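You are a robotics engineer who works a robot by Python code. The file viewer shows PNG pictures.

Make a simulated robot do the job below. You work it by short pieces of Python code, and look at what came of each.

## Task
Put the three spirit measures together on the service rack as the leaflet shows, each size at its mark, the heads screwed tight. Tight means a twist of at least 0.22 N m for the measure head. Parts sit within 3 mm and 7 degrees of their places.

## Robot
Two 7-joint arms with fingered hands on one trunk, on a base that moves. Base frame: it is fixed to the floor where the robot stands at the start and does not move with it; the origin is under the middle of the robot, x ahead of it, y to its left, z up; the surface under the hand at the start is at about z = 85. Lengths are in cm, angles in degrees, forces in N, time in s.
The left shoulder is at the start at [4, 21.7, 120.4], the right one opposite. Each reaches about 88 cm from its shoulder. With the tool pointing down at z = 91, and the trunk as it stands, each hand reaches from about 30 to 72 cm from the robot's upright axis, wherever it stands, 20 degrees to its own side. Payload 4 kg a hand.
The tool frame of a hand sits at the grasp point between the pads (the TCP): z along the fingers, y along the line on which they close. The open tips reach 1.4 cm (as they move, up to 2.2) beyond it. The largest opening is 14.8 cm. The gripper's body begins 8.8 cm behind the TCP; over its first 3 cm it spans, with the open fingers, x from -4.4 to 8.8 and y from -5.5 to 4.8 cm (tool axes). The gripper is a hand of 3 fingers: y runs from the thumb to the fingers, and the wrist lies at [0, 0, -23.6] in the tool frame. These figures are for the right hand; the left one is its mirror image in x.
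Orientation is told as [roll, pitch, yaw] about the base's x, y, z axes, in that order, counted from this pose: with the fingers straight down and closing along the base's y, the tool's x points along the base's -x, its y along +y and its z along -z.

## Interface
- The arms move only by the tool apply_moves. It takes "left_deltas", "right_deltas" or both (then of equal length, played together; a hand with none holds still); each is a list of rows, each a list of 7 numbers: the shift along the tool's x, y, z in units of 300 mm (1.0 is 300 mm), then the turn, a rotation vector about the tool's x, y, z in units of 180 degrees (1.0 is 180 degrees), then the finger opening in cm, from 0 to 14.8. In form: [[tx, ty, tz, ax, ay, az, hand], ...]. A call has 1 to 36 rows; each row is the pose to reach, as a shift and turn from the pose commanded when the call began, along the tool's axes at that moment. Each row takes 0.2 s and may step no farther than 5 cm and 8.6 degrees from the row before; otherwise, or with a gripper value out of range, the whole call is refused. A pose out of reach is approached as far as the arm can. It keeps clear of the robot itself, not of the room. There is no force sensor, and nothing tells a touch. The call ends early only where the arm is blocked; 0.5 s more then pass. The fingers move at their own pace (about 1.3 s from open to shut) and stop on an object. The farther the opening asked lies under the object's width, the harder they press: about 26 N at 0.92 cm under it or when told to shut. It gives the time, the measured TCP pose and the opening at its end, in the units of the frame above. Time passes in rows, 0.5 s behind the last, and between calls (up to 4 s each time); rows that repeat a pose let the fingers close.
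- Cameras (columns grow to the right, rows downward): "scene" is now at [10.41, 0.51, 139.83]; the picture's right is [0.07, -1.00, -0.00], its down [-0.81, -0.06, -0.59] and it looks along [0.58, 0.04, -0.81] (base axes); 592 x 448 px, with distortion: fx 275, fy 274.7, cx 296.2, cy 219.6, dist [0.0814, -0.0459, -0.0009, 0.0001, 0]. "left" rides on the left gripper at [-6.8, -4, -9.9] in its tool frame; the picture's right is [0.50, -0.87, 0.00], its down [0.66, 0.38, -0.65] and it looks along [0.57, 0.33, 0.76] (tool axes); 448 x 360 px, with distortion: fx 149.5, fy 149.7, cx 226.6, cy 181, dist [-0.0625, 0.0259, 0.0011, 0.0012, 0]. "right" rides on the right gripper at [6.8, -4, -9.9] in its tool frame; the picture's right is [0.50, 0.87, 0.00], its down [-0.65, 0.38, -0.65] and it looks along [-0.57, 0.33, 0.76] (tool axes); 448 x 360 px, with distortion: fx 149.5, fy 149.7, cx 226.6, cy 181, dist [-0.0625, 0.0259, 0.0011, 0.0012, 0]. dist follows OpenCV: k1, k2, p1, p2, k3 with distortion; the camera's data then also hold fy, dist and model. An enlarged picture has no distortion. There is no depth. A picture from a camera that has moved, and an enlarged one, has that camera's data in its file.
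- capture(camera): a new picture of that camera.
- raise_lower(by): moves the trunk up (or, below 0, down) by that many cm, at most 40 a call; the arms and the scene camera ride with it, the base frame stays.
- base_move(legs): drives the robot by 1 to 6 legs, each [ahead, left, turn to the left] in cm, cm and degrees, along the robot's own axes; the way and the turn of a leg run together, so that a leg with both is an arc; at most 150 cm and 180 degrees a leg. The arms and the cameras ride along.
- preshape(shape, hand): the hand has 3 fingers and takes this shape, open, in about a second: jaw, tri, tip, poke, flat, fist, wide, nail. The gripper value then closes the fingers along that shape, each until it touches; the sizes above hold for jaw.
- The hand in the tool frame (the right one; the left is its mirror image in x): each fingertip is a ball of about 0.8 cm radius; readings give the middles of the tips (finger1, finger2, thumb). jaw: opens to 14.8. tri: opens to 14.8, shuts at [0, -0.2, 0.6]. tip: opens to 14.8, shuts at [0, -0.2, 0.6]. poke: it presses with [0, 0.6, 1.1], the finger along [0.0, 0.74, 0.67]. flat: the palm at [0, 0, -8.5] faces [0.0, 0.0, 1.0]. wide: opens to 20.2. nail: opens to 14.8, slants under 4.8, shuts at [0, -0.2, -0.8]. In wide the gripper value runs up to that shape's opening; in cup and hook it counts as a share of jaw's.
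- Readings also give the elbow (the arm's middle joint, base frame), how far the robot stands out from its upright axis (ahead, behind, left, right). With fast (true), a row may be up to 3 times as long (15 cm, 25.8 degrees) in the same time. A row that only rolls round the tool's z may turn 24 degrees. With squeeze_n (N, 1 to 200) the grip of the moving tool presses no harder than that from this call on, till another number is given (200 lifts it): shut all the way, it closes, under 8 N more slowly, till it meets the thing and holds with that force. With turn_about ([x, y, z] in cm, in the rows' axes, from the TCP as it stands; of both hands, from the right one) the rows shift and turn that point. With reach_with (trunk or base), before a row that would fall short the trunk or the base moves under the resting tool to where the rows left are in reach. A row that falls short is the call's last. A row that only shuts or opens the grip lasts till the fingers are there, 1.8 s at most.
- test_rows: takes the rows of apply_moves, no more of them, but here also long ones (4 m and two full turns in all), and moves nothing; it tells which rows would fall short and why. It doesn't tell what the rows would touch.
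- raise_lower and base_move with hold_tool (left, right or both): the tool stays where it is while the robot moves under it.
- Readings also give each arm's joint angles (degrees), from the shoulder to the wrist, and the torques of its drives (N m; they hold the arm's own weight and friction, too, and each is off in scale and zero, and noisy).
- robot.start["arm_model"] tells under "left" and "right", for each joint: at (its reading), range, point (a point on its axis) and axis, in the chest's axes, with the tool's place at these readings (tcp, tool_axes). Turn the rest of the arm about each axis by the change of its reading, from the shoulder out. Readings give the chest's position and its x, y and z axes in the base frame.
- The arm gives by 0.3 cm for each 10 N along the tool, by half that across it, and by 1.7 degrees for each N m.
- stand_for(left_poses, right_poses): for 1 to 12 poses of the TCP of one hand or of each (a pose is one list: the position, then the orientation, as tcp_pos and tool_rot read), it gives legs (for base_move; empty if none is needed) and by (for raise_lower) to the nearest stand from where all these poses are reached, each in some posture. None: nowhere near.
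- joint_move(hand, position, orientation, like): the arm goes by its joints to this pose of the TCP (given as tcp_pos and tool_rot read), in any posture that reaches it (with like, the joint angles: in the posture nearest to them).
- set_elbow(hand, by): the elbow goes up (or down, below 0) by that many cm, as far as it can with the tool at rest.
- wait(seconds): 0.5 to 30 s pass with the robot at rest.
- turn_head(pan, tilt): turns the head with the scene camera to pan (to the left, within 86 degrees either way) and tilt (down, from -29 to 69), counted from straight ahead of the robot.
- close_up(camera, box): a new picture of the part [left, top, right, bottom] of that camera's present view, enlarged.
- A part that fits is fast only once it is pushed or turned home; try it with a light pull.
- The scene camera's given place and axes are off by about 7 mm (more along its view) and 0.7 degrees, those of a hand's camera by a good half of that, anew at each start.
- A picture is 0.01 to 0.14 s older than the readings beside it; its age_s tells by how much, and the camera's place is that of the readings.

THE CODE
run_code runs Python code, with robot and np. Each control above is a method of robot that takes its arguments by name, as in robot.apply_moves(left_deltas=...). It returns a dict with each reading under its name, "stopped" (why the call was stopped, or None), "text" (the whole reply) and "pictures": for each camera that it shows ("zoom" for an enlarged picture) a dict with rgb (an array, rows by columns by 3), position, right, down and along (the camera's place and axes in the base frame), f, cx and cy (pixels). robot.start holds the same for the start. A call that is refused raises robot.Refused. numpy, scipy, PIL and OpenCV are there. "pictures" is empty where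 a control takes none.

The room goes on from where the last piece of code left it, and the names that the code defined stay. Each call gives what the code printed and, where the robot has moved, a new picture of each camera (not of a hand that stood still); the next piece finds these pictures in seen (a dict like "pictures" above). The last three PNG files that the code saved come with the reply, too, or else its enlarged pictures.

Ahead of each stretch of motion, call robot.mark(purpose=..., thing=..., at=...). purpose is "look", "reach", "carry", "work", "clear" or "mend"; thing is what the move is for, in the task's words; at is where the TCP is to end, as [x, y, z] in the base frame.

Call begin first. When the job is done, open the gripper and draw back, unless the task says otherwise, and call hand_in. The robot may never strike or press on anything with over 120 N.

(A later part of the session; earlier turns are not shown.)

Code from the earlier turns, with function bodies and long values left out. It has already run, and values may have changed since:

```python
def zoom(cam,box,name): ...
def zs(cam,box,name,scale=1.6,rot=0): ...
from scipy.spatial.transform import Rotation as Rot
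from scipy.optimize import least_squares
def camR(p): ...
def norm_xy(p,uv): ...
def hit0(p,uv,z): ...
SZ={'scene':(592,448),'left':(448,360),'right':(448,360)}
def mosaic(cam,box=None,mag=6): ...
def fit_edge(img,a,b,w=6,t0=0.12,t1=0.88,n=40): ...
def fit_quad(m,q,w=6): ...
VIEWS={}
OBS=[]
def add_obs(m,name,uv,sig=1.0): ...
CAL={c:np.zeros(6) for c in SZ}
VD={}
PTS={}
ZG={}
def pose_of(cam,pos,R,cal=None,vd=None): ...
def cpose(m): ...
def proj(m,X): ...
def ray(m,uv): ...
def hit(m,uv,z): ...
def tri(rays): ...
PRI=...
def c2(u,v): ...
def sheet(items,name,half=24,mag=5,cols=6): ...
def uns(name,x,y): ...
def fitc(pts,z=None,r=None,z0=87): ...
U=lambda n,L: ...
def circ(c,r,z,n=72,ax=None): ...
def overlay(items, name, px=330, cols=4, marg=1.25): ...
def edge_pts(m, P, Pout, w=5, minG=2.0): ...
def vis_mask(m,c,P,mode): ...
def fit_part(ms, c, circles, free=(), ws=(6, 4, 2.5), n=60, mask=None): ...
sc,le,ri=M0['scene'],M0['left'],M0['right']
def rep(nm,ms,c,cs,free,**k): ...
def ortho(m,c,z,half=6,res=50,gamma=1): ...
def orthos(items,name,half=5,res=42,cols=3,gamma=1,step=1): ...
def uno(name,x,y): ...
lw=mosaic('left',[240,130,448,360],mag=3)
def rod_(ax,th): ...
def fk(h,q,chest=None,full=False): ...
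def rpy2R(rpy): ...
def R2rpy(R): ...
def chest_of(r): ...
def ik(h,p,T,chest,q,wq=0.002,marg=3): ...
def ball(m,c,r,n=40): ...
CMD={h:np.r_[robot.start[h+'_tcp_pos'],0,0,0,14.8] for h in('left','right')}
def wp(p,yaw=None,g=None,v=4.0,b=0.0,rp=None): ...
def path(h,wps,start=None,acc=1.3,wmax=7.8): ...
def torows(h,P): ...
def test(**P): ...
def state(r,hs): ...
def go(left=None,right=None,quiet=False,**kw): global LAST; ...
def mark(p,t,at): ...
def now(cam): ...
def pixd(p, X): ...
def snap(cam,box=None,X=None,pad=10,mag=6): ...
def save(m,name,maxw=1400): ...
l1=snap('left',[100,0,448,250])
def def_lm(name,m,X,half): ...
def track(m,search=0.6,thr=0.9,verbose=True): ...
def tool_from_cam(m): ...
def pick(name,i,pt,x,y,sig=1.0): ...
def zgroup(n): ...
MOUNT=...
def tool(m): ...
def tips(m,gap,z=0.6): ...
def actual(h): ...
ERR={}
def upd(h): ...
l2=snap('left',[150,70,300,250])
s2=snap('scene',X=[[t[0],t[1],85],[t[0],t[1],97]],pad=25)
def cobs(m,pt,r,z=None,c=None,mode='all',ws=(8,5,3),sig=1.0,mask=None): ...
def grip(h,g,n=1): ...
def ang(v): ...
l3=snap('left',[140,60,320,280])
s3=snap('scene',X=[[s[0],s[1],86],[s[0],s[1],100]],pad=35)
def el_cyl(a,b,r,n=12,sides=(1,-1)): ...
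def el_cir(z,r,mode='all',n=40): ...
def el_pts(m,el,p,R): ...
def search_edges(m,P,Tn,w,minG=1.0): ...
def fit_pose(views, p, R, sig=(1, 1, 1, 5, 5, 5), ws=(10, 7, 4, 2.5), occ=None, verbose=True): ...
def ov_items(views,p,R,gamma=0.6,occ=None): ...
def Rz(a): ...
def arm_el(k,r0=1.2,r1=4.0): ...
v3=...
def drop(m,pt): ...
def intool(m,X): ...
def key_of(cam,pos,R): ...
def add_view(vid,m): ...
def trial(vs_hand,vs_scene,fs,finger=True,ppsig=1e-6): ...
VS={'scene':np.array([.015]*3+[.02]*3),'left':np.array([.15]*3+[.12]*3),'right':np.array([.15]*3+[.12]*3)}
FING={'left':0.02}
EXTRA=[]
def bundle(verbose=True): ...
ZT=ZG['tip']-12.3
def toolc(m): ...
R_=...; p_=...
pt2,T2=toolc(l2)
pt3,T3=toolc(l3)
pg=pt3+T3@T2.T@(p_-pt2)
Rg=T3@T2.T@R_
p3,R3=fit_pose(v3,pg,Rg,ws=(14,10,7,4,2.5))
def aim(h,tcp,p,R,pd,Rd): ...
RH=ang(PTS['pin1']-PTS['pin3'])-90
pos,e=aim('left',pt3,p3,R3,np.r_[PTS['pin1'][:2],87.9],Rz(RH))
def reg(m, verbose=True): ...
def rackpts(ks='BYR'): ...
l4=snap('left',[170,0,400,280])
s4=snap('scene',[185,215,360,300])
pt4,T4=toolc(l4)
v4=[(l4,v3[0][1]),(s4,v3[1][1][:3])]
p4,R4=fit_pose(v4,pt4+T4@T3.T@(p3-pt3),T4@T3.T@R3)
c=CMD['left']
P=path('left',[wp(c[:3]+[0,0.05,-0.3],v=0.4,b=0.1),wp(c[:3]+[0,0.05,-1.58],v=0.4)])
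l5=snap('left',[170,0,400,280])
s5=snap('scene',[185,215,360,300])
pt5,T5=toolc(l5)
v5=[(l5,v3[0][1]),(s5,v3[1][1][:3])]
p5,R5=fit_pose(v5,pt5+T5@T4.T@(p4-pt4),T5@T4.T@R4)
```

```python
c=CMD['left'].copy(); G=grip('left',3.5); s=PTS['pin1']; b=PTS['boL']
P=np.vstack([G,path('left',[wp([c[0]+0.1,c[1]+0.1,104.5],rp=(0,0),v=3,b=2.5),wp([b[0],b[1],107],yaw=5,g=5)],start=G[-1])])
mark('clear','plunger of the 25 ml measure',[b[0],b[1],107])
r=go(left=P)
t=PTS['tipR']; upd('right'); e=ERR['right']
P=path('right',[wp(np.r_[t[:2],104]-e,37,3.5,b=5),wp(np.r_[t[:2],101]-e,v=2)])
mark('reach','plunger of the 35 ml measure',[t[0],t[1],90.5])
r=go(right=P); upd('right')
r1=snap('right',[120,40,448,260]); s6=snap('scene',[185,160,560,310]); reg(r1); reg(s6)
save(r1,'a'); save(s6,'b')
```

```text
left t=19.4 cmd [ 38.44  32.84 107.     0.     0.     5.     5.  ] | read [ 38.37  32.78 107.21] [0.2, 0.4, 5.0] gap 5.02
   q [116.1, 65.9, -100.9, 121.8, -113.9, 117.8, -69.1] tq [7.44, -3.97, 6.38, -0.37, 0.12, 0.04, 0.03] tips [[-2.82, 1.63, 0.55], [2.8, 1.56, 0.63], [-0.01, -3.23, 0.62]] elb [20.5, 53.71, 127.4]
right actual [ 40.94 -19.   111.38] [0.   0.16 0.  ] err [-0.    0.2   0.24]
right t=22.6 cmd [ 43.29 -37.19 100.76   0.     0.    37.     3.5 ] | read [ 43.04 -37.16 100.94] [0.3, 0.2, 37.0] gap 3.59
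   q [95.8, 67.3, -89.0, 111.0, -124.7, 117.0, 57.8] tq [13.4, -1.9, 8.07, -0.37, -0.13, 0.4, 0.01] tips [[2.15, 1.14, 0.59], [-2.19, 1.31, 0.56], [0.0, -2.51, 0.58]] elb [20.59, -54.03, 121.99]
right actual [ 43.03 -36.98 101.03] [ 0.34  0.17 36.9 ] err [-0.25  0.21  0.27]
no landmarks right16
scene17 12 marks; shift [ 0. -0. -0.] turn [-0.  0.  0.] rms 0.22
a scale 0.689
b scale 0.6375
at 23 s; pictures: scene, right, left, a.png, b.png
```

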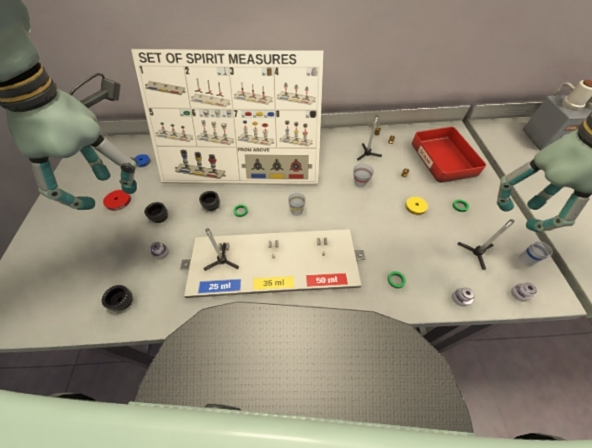

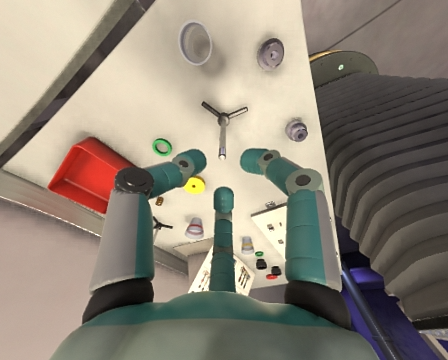

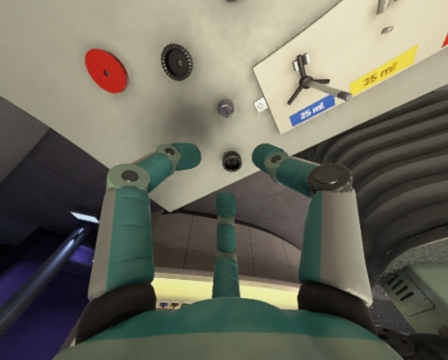

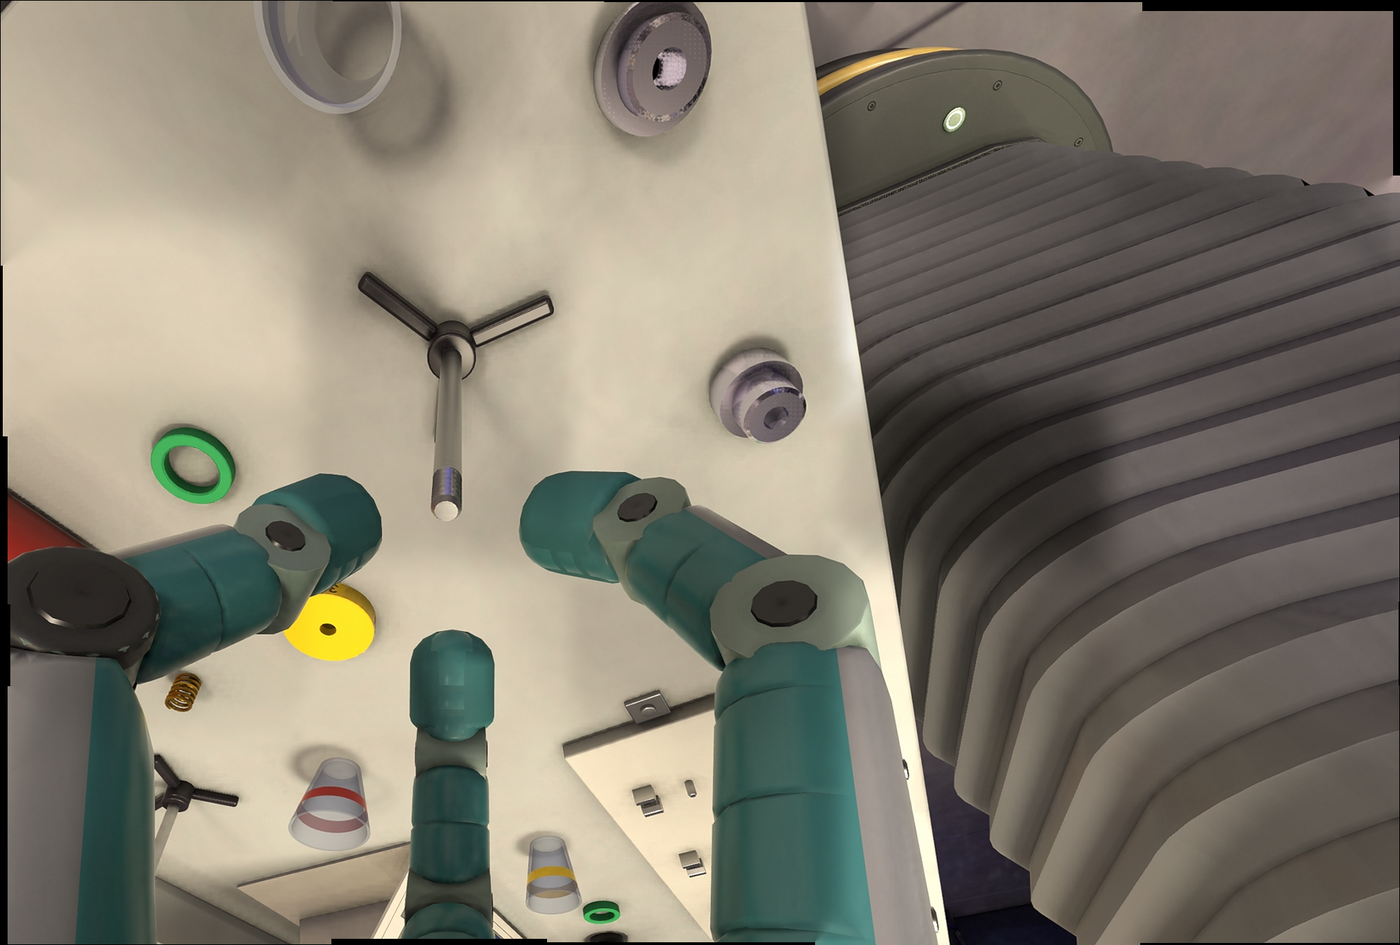

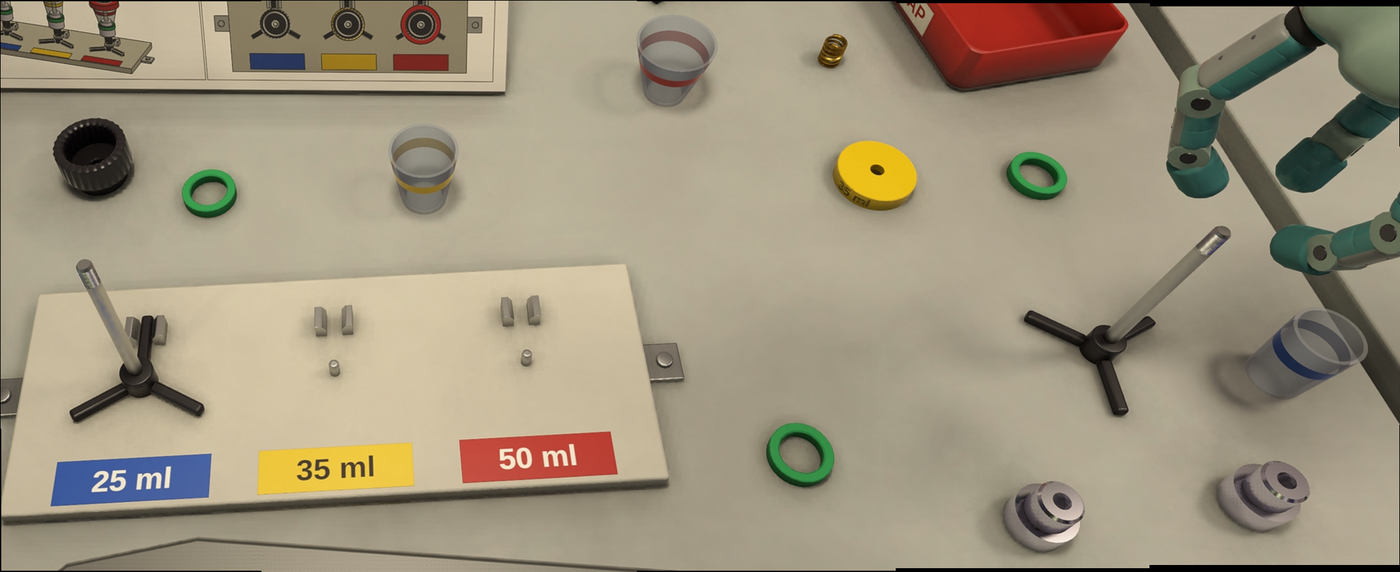

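```python
def farfinger(m,v,half=110):
    row=m['rgb'][v-3:v+4].astype(float).mean(0); g=np.linalg.norm(np.gradient(row,axis=0),axis=1); c=int(m['cx'])
    a=c-half+np.argmax(g[c-half:c-35]); b=c+35+np.argmax(g[c+35:c+half]); return a,b,(m['cx']-(a+b)/2)/m['f']*13.3
for v in(970,1000,1030): print(farfinger(r1,v))
sheet([(k,r1,proj(r1,PTS[k])) for k in('tipR','boM','boR','diY','pin3','rivR')]+[(k,s6,proj(s6,PTS[k])) for k in('tipR','boM','boR','diY')]+[('t1',s6,proj(s6,PTS['pin1']+[0,0,11.2]))],'c',half=32,mag=4,cols=5)
```

```text
(np.int64(595), np.int64(717), np.float64(0.2647625380492305))
(np.int64(595), np.int64(717), np.float64(0.2647625380492305))
(np.int64(594), np.int64(717), np.float64(0.2721761389410922))
at 23 s; pictures: c.png
```

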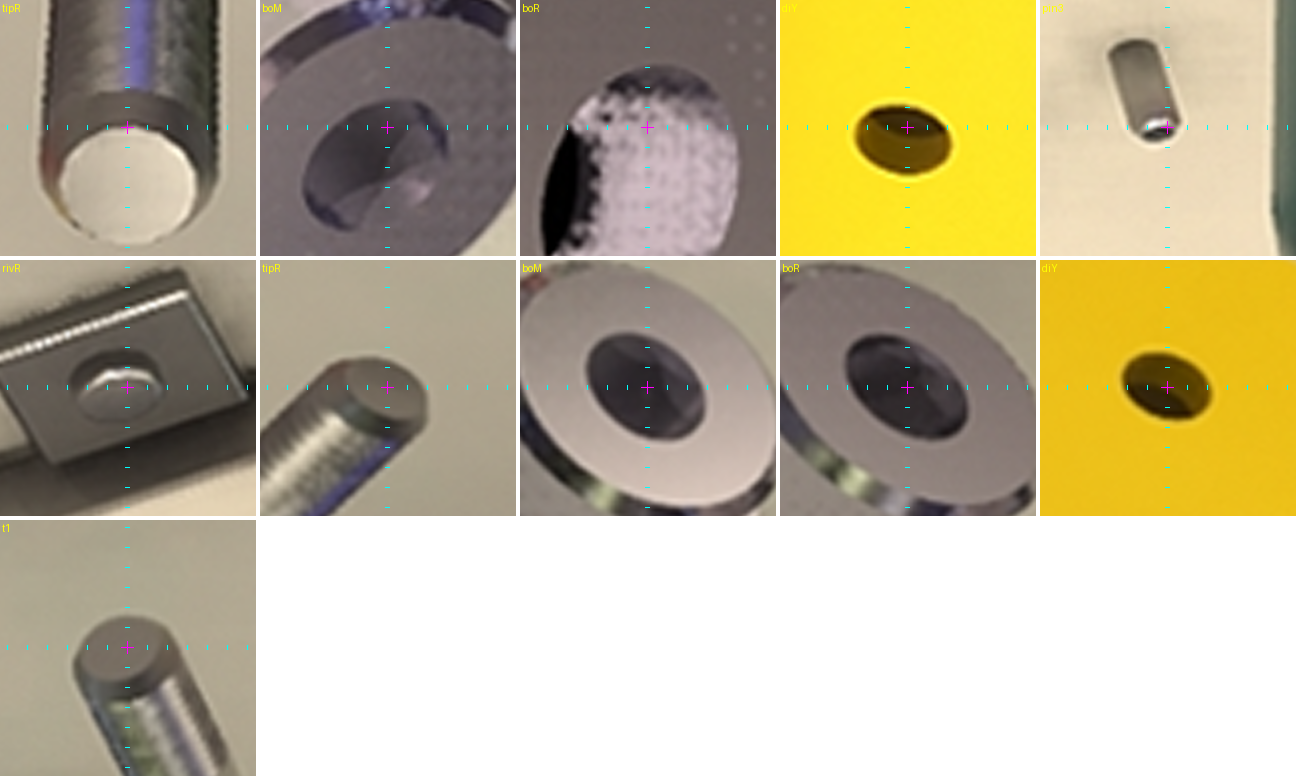

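```python
for pt,x,y in [('tipR',128,185),('boM',375,165),('boR',640,182),('diY',904,140),('pin3',1156,131),('rivR',117,397),('tipR',385,389),('boM',646,386),('boR',907,387),('diY',1167,386)]: pick('c',0,pt,x,y,1.2)
FING['right']=0.265
bundle(); ZT=ZG['tip']-12.3
pr1,Tr1=toolc(r1)
vv=[(r1,[arm_el(1),arm_el(2),el_cir(0,.9,'near'),el_cir(1.5,.9,'all'),el_cir(12.3,.3,'all',24)]),(s6,[arm_el(0),arm_el(1),el_cir(0,.9,'near'),el_cir(12.3,.3,'all',24)])]
pp,RR=fit_pose(vv,np.r_[PTS['tipR'][:2],ZT],Rz(60.3)); HD=Rot.from_matrix(RR).as_euler('xyz',degrees=True)[2]
print('tool',pr1,'rod',PTS['tipR'],'cmd',CMD['right'],HD)
e=pr1-CMD['right'][:3]; t=PTS['tipR']; s=PTS['pin2']; RH=ang(PTS['pin1']-PTS['pin3'])-90
P1=path('right',[wp(np.r_[t[:2],99.5]-e,v=2,b=0.7,rp=(-0.3,-0.15)),wp(np.r_[t[:2],90.6]-e,v=2.5)])
G=P1[-1:].copy(); G[0,6]=0
P2=path('right',[wp(G[0,:3]+[0,0,6.5],v=2.5,b=3),wp(np.r_[s[:2],97]-e,yaw=37+RH+120-HD,b=2.5),wp(np.r_[s[:2],94.2]-e,v=1.5)],start=G[0])
print(len(P1),len(P2),test(right=np.vstack([P1,G,P2])))
r=go(right=np.vstack([P1,P1[-1:],G]),squeeze_n=12)
mark('carry','plunger of the 35 ml measure',[s[0],s[1],91.8])
r=go(right=P2); upd('right')
r2=snap('right',[60,0,400,280]); s7=snap('scene',[185,200,360,300]); reg(r2); reg(s7)
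save(r2,'a'); save(s7,'b')
```

```text
scene [ 0.58 -0.5  -0.39 -0.42 -0.43  0.38] sd [0.12 0.17 0.2  0.12 0.1  0.1 ]
left [-0.06 -0.07  0.02 -0.01  0.4  -0.05] sd [0.04 0.14 0.17 0.12 0.11 0.12]
right [ 0.26 -0.21 -0.17 -0.48  0.04 -0.38] sd [0.04 0.16 0.2  0.12 0.12 0.14]
rms 0.25 worst [('left3', 'labB1', array([-1.3,  0.3])), ('left0', 'pin1', array([-0.4,  0.9])), ('right0', 'rivR', array([-0.5,  0.9])), ('scene0', 'rivL', array([-0.6,  0.8]))]
{'bo': 88.4, 'di': 86.38, 'lab': 86.43, 'lfB': 85.84, 'pin': 87.51, 'riv': 85.88, 'tip': 97.59, 'txt': 86.47}
fit [ 43.29 -36.85  85.25] rpy [-0.14  0.12 60.17] sd [0.01 0.01 0.01 0.07 0.06 0.16] med 0.4 n 159
tool [ 42.98 -37.03 101.02] rod [ 43.26 -36.84  97.59] cmd [ 43.29 -37.19 100.76   0.     0.    37.     3.5 ] 60.16520940975995
7 18 every row is in reach
right fingertips at the last pose, as now bent (base frame): [[37.9, 5.0, 93.6], [36.7, 9.2, 93.6], [40.9, 8.0, 93.6]]
right t=26.1 cmd [ 43.57 -37.    90.34  -0.3   -0.15  37.     0.  ] | read [ 43.54 -36.84  90.54] [0.0, -0.1, 36.8] gap 0.19
   q [80.6, 66.5, -89.0, 110.2, -127.5, 100.9, 65.9] tq [12.97, 0.46, 7.94, 0.46, -0.15, 0.32, -0.04] tips [[0.81, 0.66, 0.74], [-0.68, 0.35, 0.57], [-0.04, -0.89, 0.56]] elb [21.3, -54.08, 117.6]
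right t=31.1 cmd [ 38.62   7.41  93.94  -0.3   -0.15 104.17   0.  ] | read [38.46  7.15 94.19] [-0.2, -0.1, 104.0] gap 0.18
   q [88.4, 3.4, -92.8, 105.1, -126.2, 106.0, 54.1] tq [17.69, -1.22, 7.95, -0.32, -0.18, 0.24, -0.08] tips [[0.91, 0.6, 0.7], [-0.71, 0.37, 0.46], [-0.04, -0.89, 0.56]] elb [40.39, -21.05, 119.29]
right actual [38.47  7.28 94.17] [ -0.15   0.04 103.97] err [-0.15 -0.13  0.23]
right18 6 marks; shift [ 0.14 -0.1   0.14] turn [0.08 0.01 0.06] rms 0.4
scene19 12 marks; shift [ 0. -0. -0.] turn [-0.01  0.    0.01] rms 0.27
a scale 0.6607
b scale 1
at 31 s; pictures: scene, right, a.png, b.png
```

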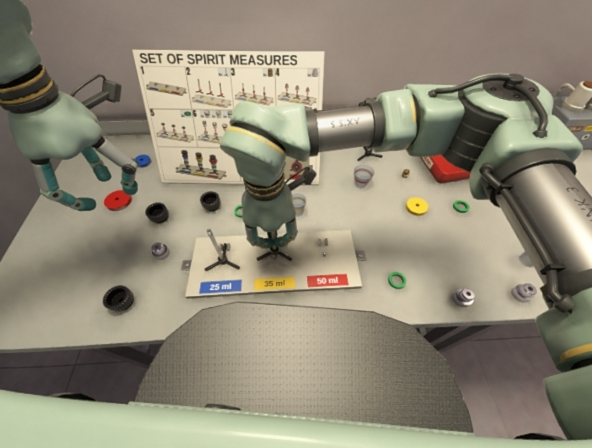

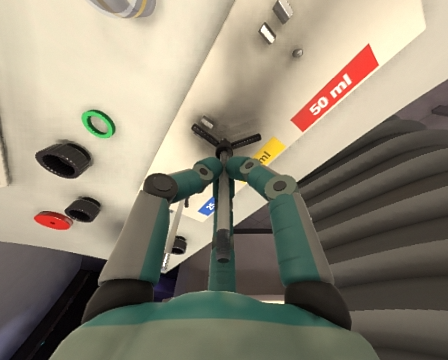

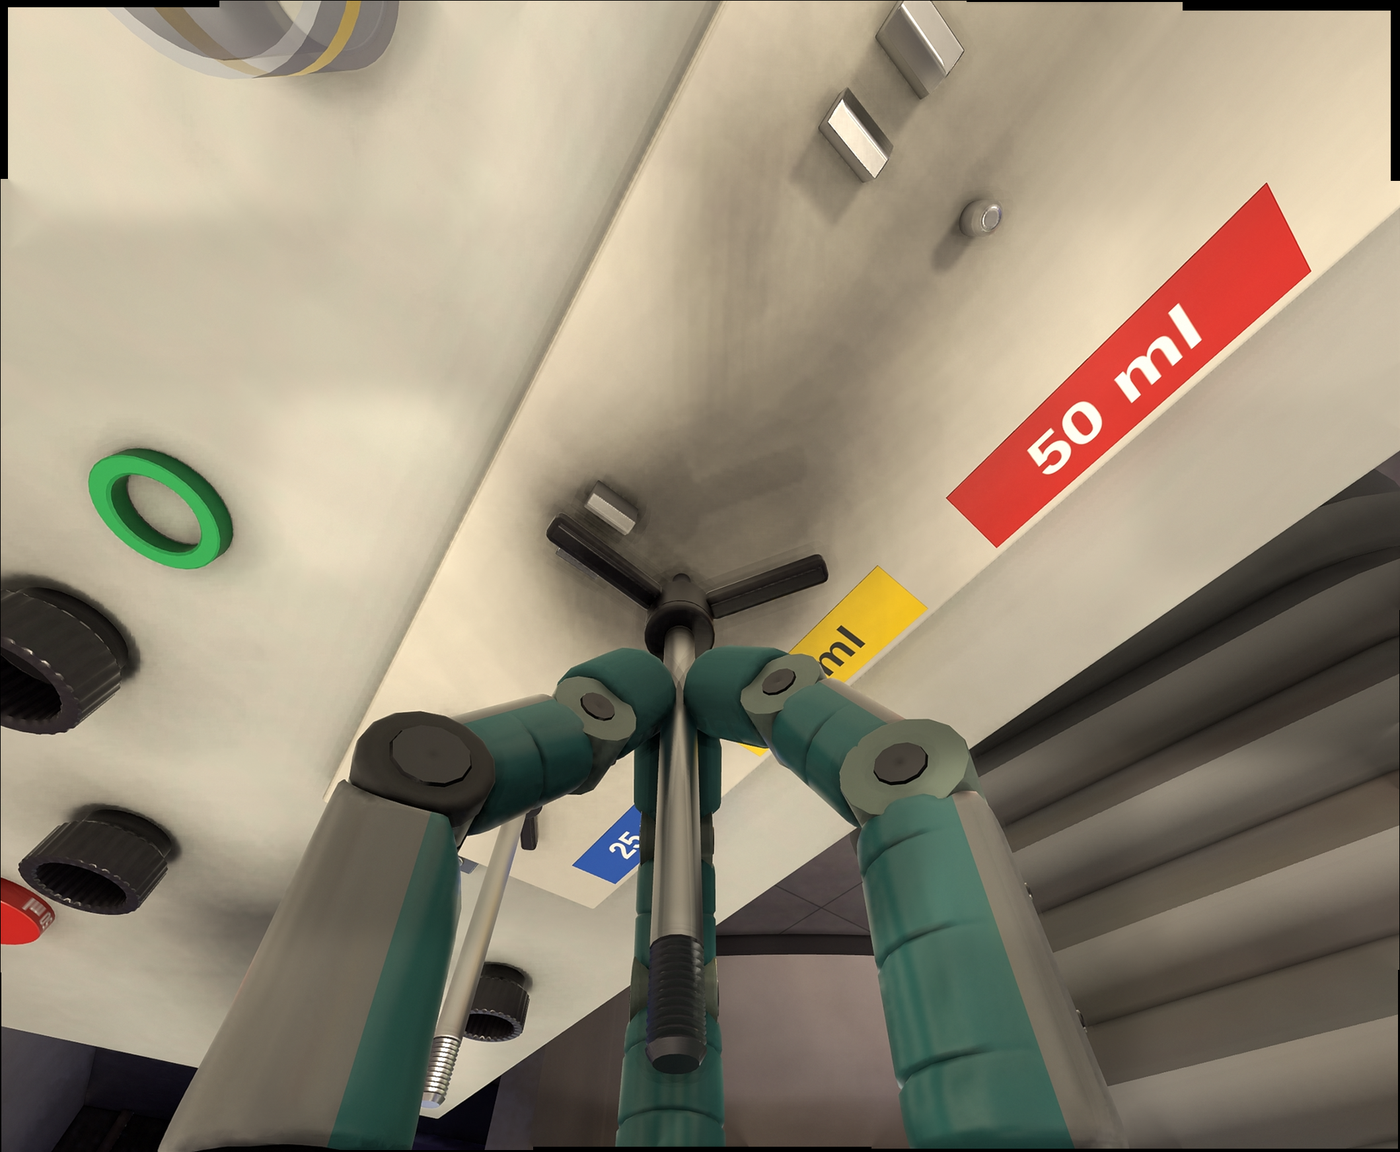

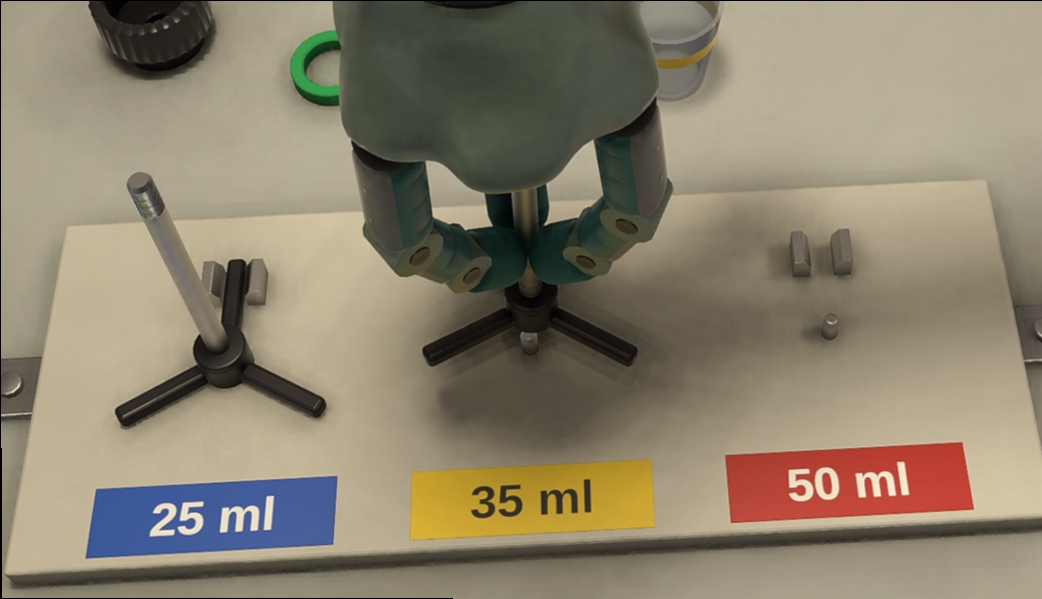

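```python
cobs(r2,'pin3',0.15,c=hit(r2,np.array([991,217])/0.6607,ZG['pin']),ws=(4,2.5))
bundle()
pr2,Tr2=toolc(r2)
ELH=[arm_el(0),arm_el(2),el_cir(0,.9,'near'),el_cir(1.5,.9,'near'),el_cyl([0,0,6.5],[0,0,10.5],.39,14),el_cyl([0,0,2.4],[0,0,3.2],.39,4),el_cir(12.3,.3,'all',24)]
ELS=[arm_el(1),arm_el(2),el_cir(0,.9,'near'),el_cyl([0,0,7],[0,0,9],.39,8)]
v=[(r2,ELH),(s7,ELS)]
p6,R6=fit_pose(v,pr2+[0,0,-5.3],Rz(2),ws=(20,14,10,7,4,2.5))
print('off pin',p6-PTS['pin2'],'in tool',Tr2.T@(p6-pr2),'grip pt',Tr2.T@(p6+R6[:,2]*4.7-pr2))
overlay(ov_items(v,p6,R6),'a',px=680,cols=2,marg=1.1)
```

```text
right18 pin3 shift [-0.01  0.  ] (0.35, 48)
scene [ 0.56 -0.44 -0.44 -0.39 -0.4   0.39] sd [0.12 0.16 0.19 0.11 0.1  0.1 ]
left [-0.06 -0.07  0.04  0.01  0.39 -0.03] sd [0.04 0.14 0.17 0.11 0.11 0.11]
right [ 0.26 -0.26 -0.27 -0.51  0.03 -0.39] sd [0.04 0.15 0.18 0.1  0.11 0.13]
rms 0.25 worst [('left3', 'labB1', array([-1.4,  0.3])), ('left0', 'pin1', array([-0.3,  1. ])), ('right0', 'rivR', array([-0.5,  0.8])), ('scene0', 'rivL', array([-0.6,  0.8]))]
{'bo': 88.37, 'di': 86.35, 'lab': 86.4, 'lfB': 85.82, 'pin': 87.48, 'riv': 85.84, 'tip': 97.57, 'txt': 86.44}
fit [38.49  7.31 88.94] rpy [1.57 0.3  4.85] sd [0.01 0.01 0.01 0.1  0.12 0.14] med 0.44 n 156
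off pin [ 0.21 -0.25  1.46] in tool [-0.07  0.02  5.33] grip pt [0.06 0.01 0.63]
at 31 s; pictures: a.png
```

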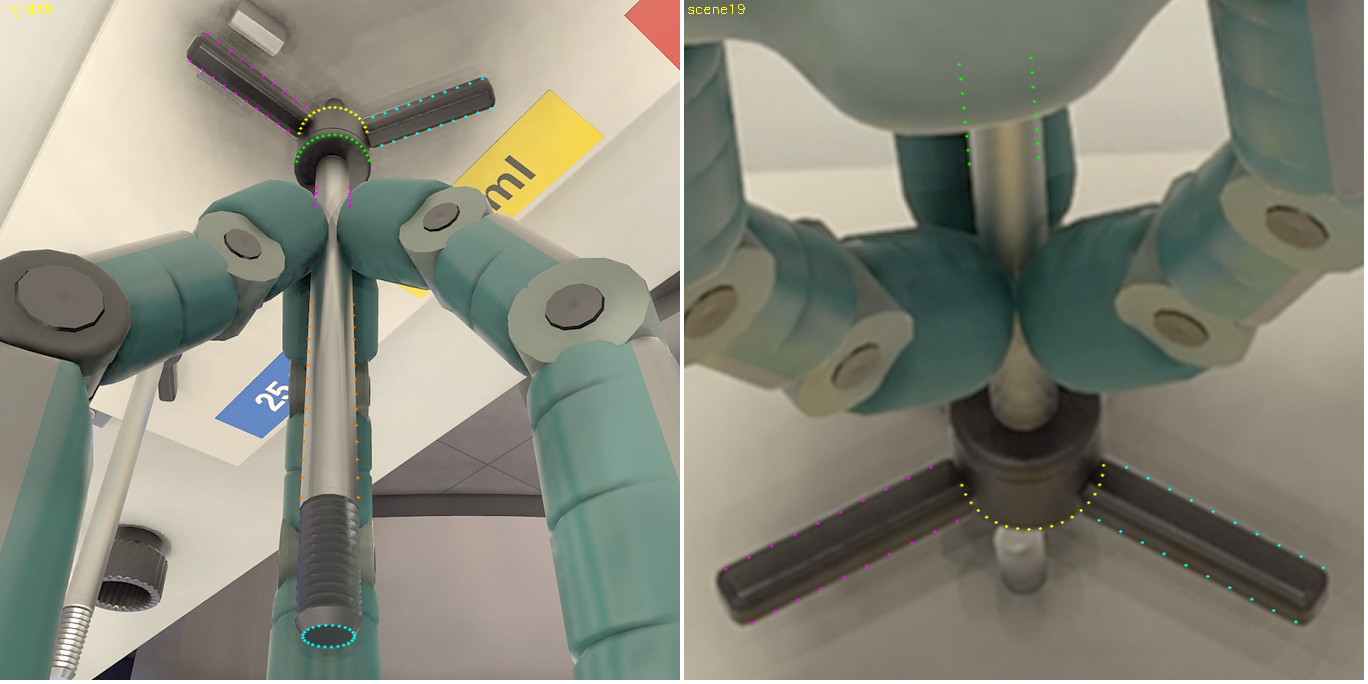

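```python
RH=ang(PTS['pin1']-PTS['pin3'])-90
def plunger_down(h,pin,pt,T,p,R,hbox,sbox,ELH,ELS,dohand=True):
    pos,e=aim(h,pt,p,R,np.r_[PTS[pin][:2],PTS[pin][2]+0.45],Rz(RH))
    P=path(h,[wp(pos+[0,0,0.4],yaw=e[2],rp=e[:2],v=0.6,b=0.2),wp(pos,v=0.5)])
    go(**{h:P})
    a=snap(h,hbox); b=snap('scene',sbox); reg(a); reg(b); pt2,T2=toolc(a); v=[(a,ELH),(b,ELS)]
    p2,R2=fit_pose(v,pt2+T2@T.T@(p-pt),T2@T.T@R); off=p2-PTS[pin]; print('off pin',off)
    if np.hypot(*off[:2])>0.2: overlay(ov_items(v,p2,R2),'a',px=680,cols=2,marg=1.1); return None
    c=CMD[h]; d=-off[:2]*0.8; dz=ZG['lab']-0.04-p2[2]-0.1
    go(**{h:path(h,[wp(c[:3]+np.r_[d,-0.2],v=0.4,b=0.1),wp(c[:3]+np.r_[d,dz],v=0.4)])})
    a=snap(h,hbox); b=snap('scene',sbox); reg(a); reg(b); pt3,T3=toolc(a); v=[(a,ELH),(b,ELS)]
    p3,R3=fit_pose(v,pt3+T3@T2.T@(p2-pt2),T3@T2.T@R2); print('off pin',p3-PTS[pin],'over rack',p3[2]-ZG['lab'])
    overlay(ov_items(v,p3,R3),'a',px=680,cols=2,marg=1.1); return p3,R3
plunger_down('right','pin2',pr2,Tr2,p6,R6,[170,20,400,280],[185,215,360,300],ELH,ELS[:3])
```

```text
right t=32.3 cmd [ 38.36   7.8   92.94  -0.35   1.44 106.63   0.  ] | read [38.28  7.7  93.24] [-0.3, 1.1, 106.6] gap 0.18
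   q [88.2, 1.7, -94.5, 104.0, -126.8, 105.5, 52.6] tq [17.15, -1.7, 7.97, -0.07, -0.22, 0.25, -0.03] tips [[0.91, 0.6, 0.7], [-0.71, 0.37, 0.46], [-0.04, -0.89, 0.56]] elb [40.51, -19.87, 119.08]
right20 7 marks; shift [ 0.12 -0.04  0.02] turn [-0.02 -0.01 -0.01] rms 0.3
scene21 12 marks; shift [-0.  0. -0.] turn [-0.    0.01  0.01] rms 0.19
fit [38.4   7.76 87.92] rpy [ 0.24 -0.41  7.08] sd [0.01 0.01 0.01 0.1  0.14 0.14] med 0.49 n 148
off pin [0.13 0.21 0.45]
at 32 s; pictures: scene, right, a.png
```

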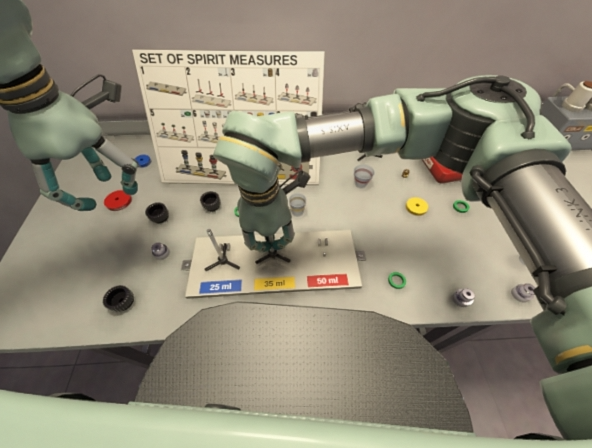

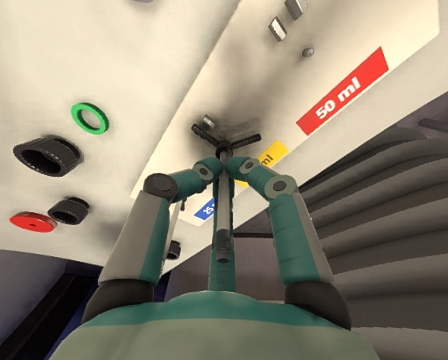

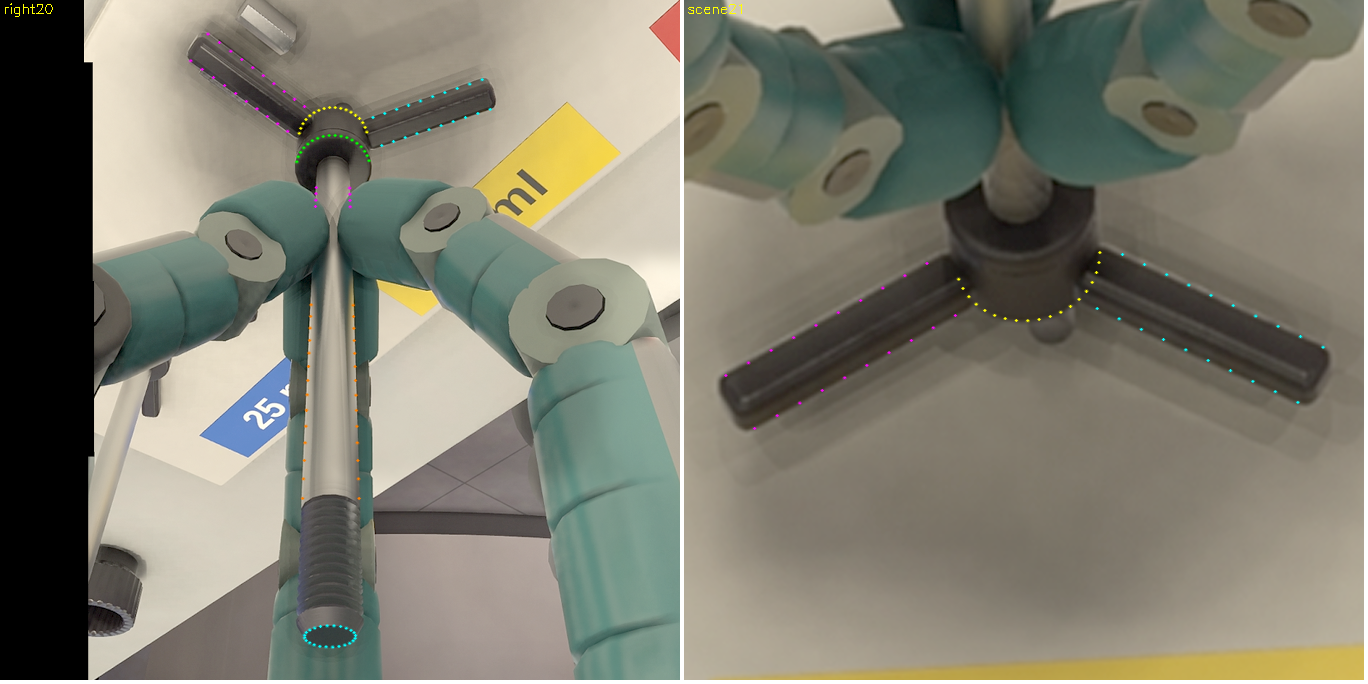

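```python
HIST=[]
def meas_pl(h,hbox,sbox,ELH,ELS,inT,show=True):
    a=snap(h,hbox); b=snap('scene',sbox); reg(a); reg(b); pt,T=toolc(a); v=[(a,ELH),(b,ELS)]
    p,R=fit_pose(v,pt+T@inT[0],T@inT[1]); pg,Tg=tool(a)
    print('true-cmd',pt-CMD[h][:3],'given-cmd',pg-CMD[h][:3],'rot',R2rpy(T)-CMD[h][3:6],'in tool',T.T@(p-pt))
    HIST.append((h,CMD[h].copy(),pt,T,pg,Tg))
    if show: overlay(ov_items(v,p,R),'a',px=680,cols=2,marg=1.1)
    return p,R,pt,T
inT=(Tr2.T@(p6-pr2),Tr2.T@R6); hb=[170,20,400,280]; sb_=[185,215,360,300]
p,R,pt,T=meas_pl('right',hb,sb_,ELH,ELS[:3],inT,False); off=p-PTS['pin2']; print(off)
c=CMD['right']
go(right=path('right',[wp(c[:3]+[-off[0],-off[1],-0.25],v=0.3)]))
p,R,pt,T=meas_pl('right',hb,sb_,ELH,ELS[:3],inT); print(p-PTS['pin2'])
```

```text
right20 7 marks; shift [ 0.12 -0.04  0.02] turn [-0.02 -0.   -0.01] rms 0.27
scene21 12 marks; shift [-0.  0. -0.] turn [-0.    0.01  0.01] rms 0.2
fit [38.4   7.76 87.93] rpy [ 0.25 -0.39  7.07] sd [0.01 0.01 0.02 0.11 0.15 0.15] med 0.48 n 145
true-cmd [ 0.   -0.03  0.35] given-cmd [-0.12  0.01  0.33] rot [ 0.03 -0.23 -0.12] in tool [-0.09 -0.    5.36]
[0.12 0.2  0.45]
right t=33.2 cmd [ 38.24   7.6   92.69  -0.35   1.44 106.63   0.  ] | read [38.29  7.59 92.85] [-0.3, 1.1, 106.6] gap 0.17
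   q [87.9, 2.0, -94.7, 104.3, -127.1, 105.3, 52.8] tq [17.09, -1.54, 7.95, -0.07, -0.19, 0.25, -0.03] tips [[0.91, 0.6, 0.7], [-0.71, 0.37, 0.46], [-0.04, -0.89, 0.56]] elb [40.62, -20.33, 118.95]
right24 7 marks; shift [ 0.17 -0.05  0.06] turn [-0.01 -0.01 -0.07] rms 0.29
scene25 12 marks; shift [ 0.  0. -0.] turn [-0.  0.  0.] rms 0.21
fit [38.34  7.55 87.65] rpy [ 0.34 -0.29  7.23] sd [0.01 0.01 0.02 0.11 0.15 0.15] med 0.51 n 151
true-cmd [ 0.07 -0.02  0.31] given-cmd [-0.12  0.02  0.25] rot [-0.04 -0.22 -0.12] in tool [-0.08  0.01  5.34]
[ 0.07 -0.    0.18]
at 33 s; pictures: scene, right, a.png
```

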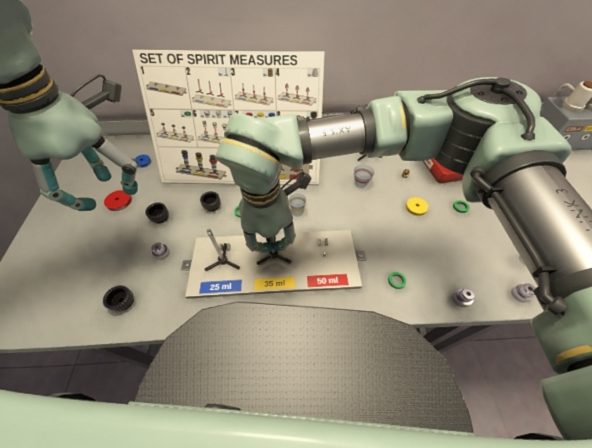

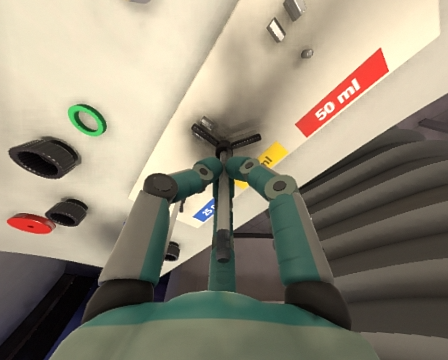

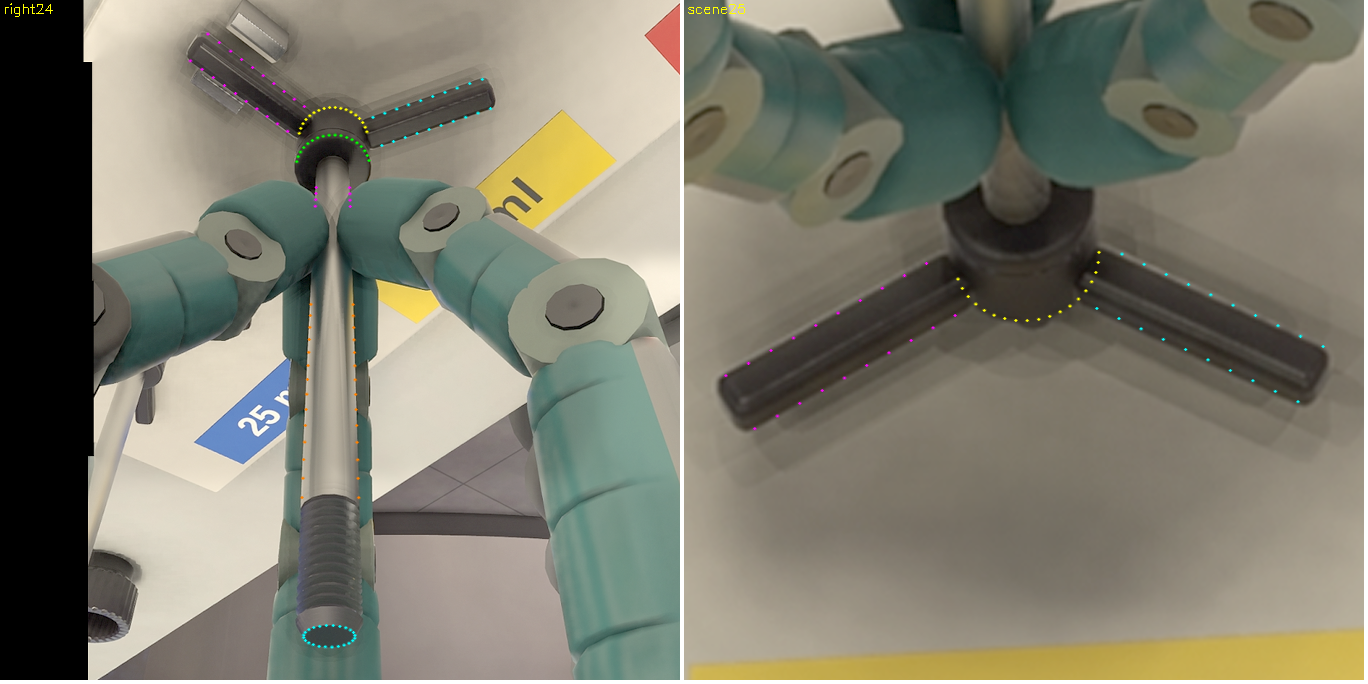

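```python
c=CMD['right']; dz=ZG['lab']-0.04-p[2]-0.08
go(right=path('right',[wp(c[:3]+[-0.05,0,-0.15],v=0.4,b=0.07),wp(c[:3]+[-0.05,0,dz],v=0.4)]))
p,R,pt,T=meas_pl('right',hb,sb_,ELH,ELS[:3],inT); print(p-PTS['pin2'],p[2]-ZG['lab'])
```

```text
right t=34.4 cmd [ 38.19   7.6   91.31  -0.35   1.44 106.63   0.  ] | read [38.13  7.44 91.69] [-0.4, 1.1, 106.5] gap 0.19
   q [86.6, 1.9, -95.7, 104.1, -128.2, 104.3, 53.4] tq [16.1, -1.36, 7.12, 0.56, -0.15, 0.2, 0.03] tips [[0.91, 0.6, 0.7], [-0.68, 0.34, 0.58], [-0.04, -0.89, 0.56]] elb [40.14, -19.94, 117.91]
right26 6 marks; shift [ 0.05 -0.05 -0.02] turn [-0.02 -0.01  0.01] rms 0.24
scene27 12 marks; shift [-0.  0. -0.] turn [-0.  0.  0.] rms 0.21
fit [38.3   7.56 86.39] rpy [-0.85 -0.84  6.75] sd [0.01 0.01 0.02 0.12 0.16 0.15] med 0.47 n 144
true-cmd [0.03 0.06 0.43] given-cmd [-0.02  0.11  0.45] rot [-0.06 -0.25 -0.1 ] in tool [ 0.   -0.01  5.35]
[ 0.02  0.   -1.09] -0.010353319141188422
at 34 s; pictures: scene, right, a.png
```

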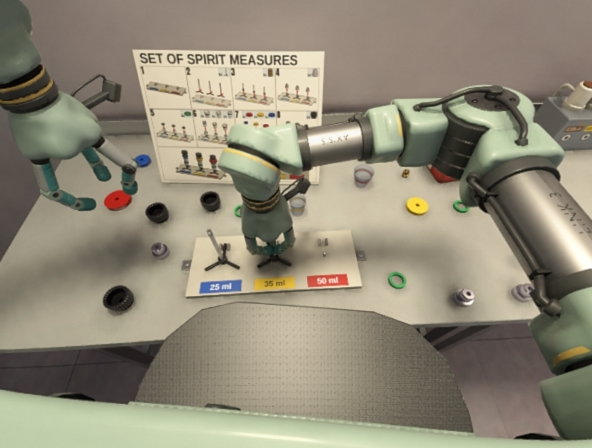

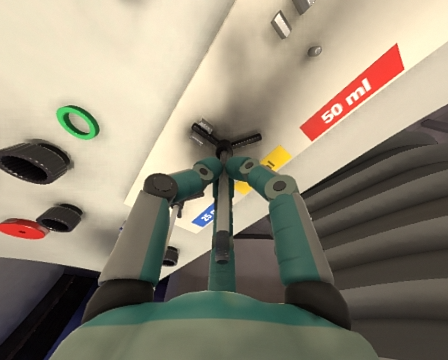

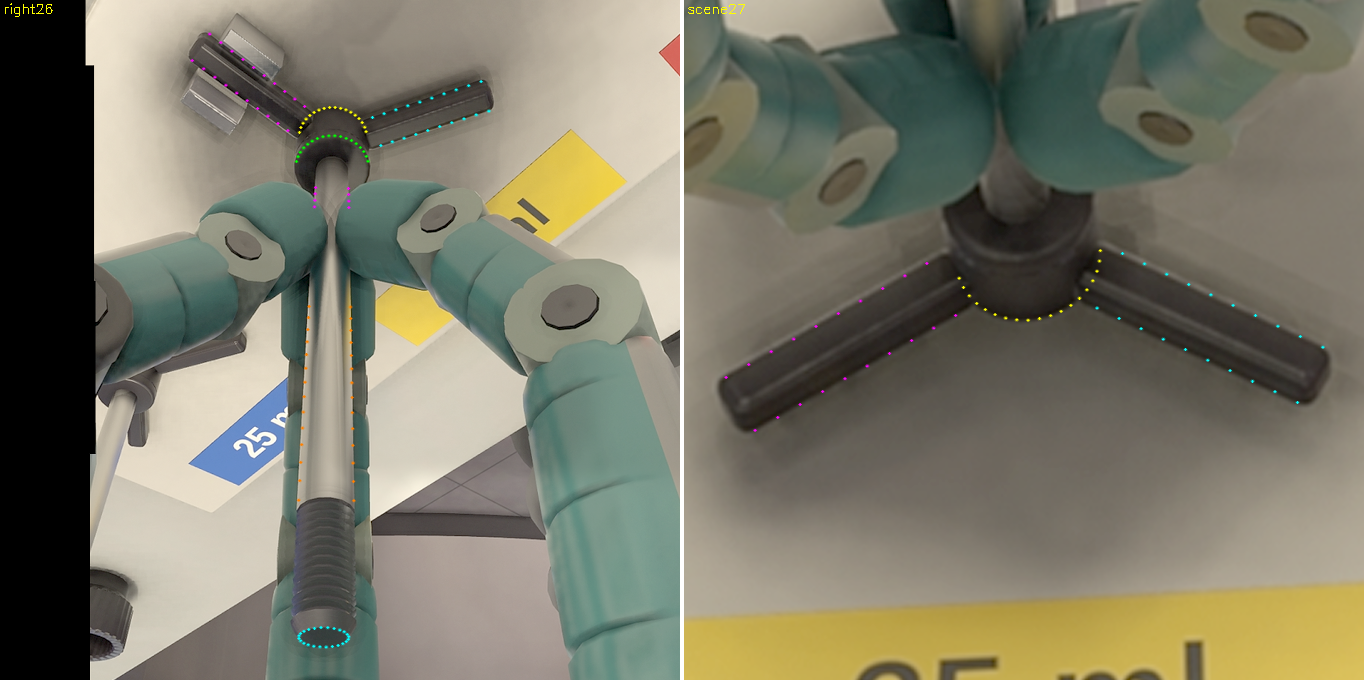

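```python
def tang(m,uv,ax=np.array([-0.47,-0.23])):
    o,d=ray(m,uv); t=((ax+[8,0]-o[:2])@d[:2])/(d[:2]@d[:2]); n=np.array([-d[1],d[0]]); n/=np.linalg.norm(n); s=(o[:2]-ax)@n
    if s<0: n,s=-n,-s
    return round(ang(n),1),round(s,1),round(o[2]+t*d[2],0)
print([tang(r1,np.array(p)/0.689) for p in [(925,745),(957,790),(993,843),(1032,900),(1085,940)]])
print([tang(r1,np.array(p)/0.689) for p in [(1145,157),(1200,167),(1260,176),(1310,185),(1370,195)]])
print([tang(lw,np.array(p)/1.5) for p in [(42,180),(50,220),(62,270),(70,320),(80,370),(90,420),(102,490)]])
print([tang(ri,np.array(p)*2) for p in [(1140,262),(1230,276),(1300,290),(1370,305)]])
print([tang(l1,np.array(p)/0.6497) for p in [(648,830),(655,870),(668,915),(680,960),(690,1000),(1148,840),(1190,875),(1240,925),(1290,985)]])
print([tang(r2,np.array(p)/0.6607) for p in [(1320,505),(1390,475)]])
for z in (15,20,25,30): print(z,[hit(r1,np.array(p)/0.689,z)[:2] for p in [(820,80),(900,50),(1000,55),(1080,100),(1112,150),(840,212),(1030,140)]])
lf=snap('left',[0,150,448,360],mag=2); save(lf,'a')
rf=snap('right',[0,150,448,360],mag=2); save(rf,'b')
```

```text
[(np.float64(19.3), np.float64(23.1), np.float64(83.0)), (np.float64(19.4), np.float64(23.0), np.float64(87.0)), (np.float64(19.4), np.float64(23.0), np.float64(91.0)), (np.float64(19.4), np.float64(23.0), np.float64(94.0)), (np.float64(20.6), np.float64(21.8), np.float64(97.0))]
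[(np.float64(-118.7), np.float64(19.7), np.float64(56.0)), (np.float64(-118.8), np.float64(19.6), np.float64(61.0)), (np.float64(-118.8), np.float64(19.5), np.float64(65.0)), (np.float64(-118.9), np.float64(19.4), np.float64(68.0)), (np.float64(-119.0), np.float64(19.4), np.float64(71.0))]
[(np.float64(74.7), np.float64(19.2), np.float64(72.0)), (np.float64(74.7), np.float64(19.2), np.float64(78.0)), (np.float64(74.9), np.float64(19.0), np.float64(85.0)), (np.float64(74.7), np.float64(19.2), np.float64(90.0)), (np.float64(74.7), np.float64(19.2), np.float64(95.0)), (np.float64(74.7), np.float64(19.2), np.float64(99.0)), (np.float64(74.6), np.float64(19.3), np.float64(105.0))]
[(np.float64(21.2), np.float64(23.5), np.float64(84.0)), (np.float64(21.6), np.float64(23.2), np.float64(91.0)), (np.float64(21.6), np.float64(23.2), np.float64(95.0)), (np.float64(21.6), np.float64(23.2), np.float64(98.0))]
[(np.float64(116.6), np.float64(20.3), np.float64(65.0)), (np.float64(116.3), np.float64(20.5), np.float64(71.0)), (np.float64(116.6), np.float64(20.2), np.float64(77.0)), (np.float64(116.8), np.float64(20.0), np.float64(82.0)), (np.float64(116.9), np.float64(19.9), np.float64(86.0)), (np.float64(-25.8), np.float64(23.1), np.float64(83.0)), (np.float64(-25.6), np.float64(23.3), np.float64(86.0)), (np.float64(-25.7), np.float64(23.2), np.float64(90.0)), (np.float64(-26.1), np.float64(22.7), np.float64(94.0))]
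[(np.float64(-64.2), np.float64(18.2), np.float64(73.0)), (np.float64(-60.8), np.float64(20.6), np.float64(76.0))]
15 [array([  1.17, -26.82]), array([ -7.44, -26.06]), array([-18.15, -21.1 ]), array([-27.6 , -12.77]), array([-32.38,  -5.51]), array([ -0.8 , -11.59]), array([-22.71, -10.65])]
20 [array([  3.17, -27.75]), array([ -4.99, -27.03]), array([-15.14, -22.33]), array([-24.1 , -14.43]), array([-28.63,  -7.54]), array([  1.3 , -13.31]), array([-19.47, -12.42])]
25 [array([  5.17, -28.67]), array([ -2.54, -27.99]), array([-12.13, -23.55]), array([-20.6 , -16.08]), array([-24.88,  -9.58]), array([  3.41, -15.03]), array([-16.22, -14.19])]
30 [array([  7.17, -29.6 ]), array([ -0.09, -28.96]), array([ -9.12, -24.77]), array([-17.1 , -17.74]), array([-21.13, -11.62]), array([  5.51, -16.75]), array([-12.98, -15.96])]
a scale 1
b scale 1
at 34 s; pictures: a.png, b.png
```

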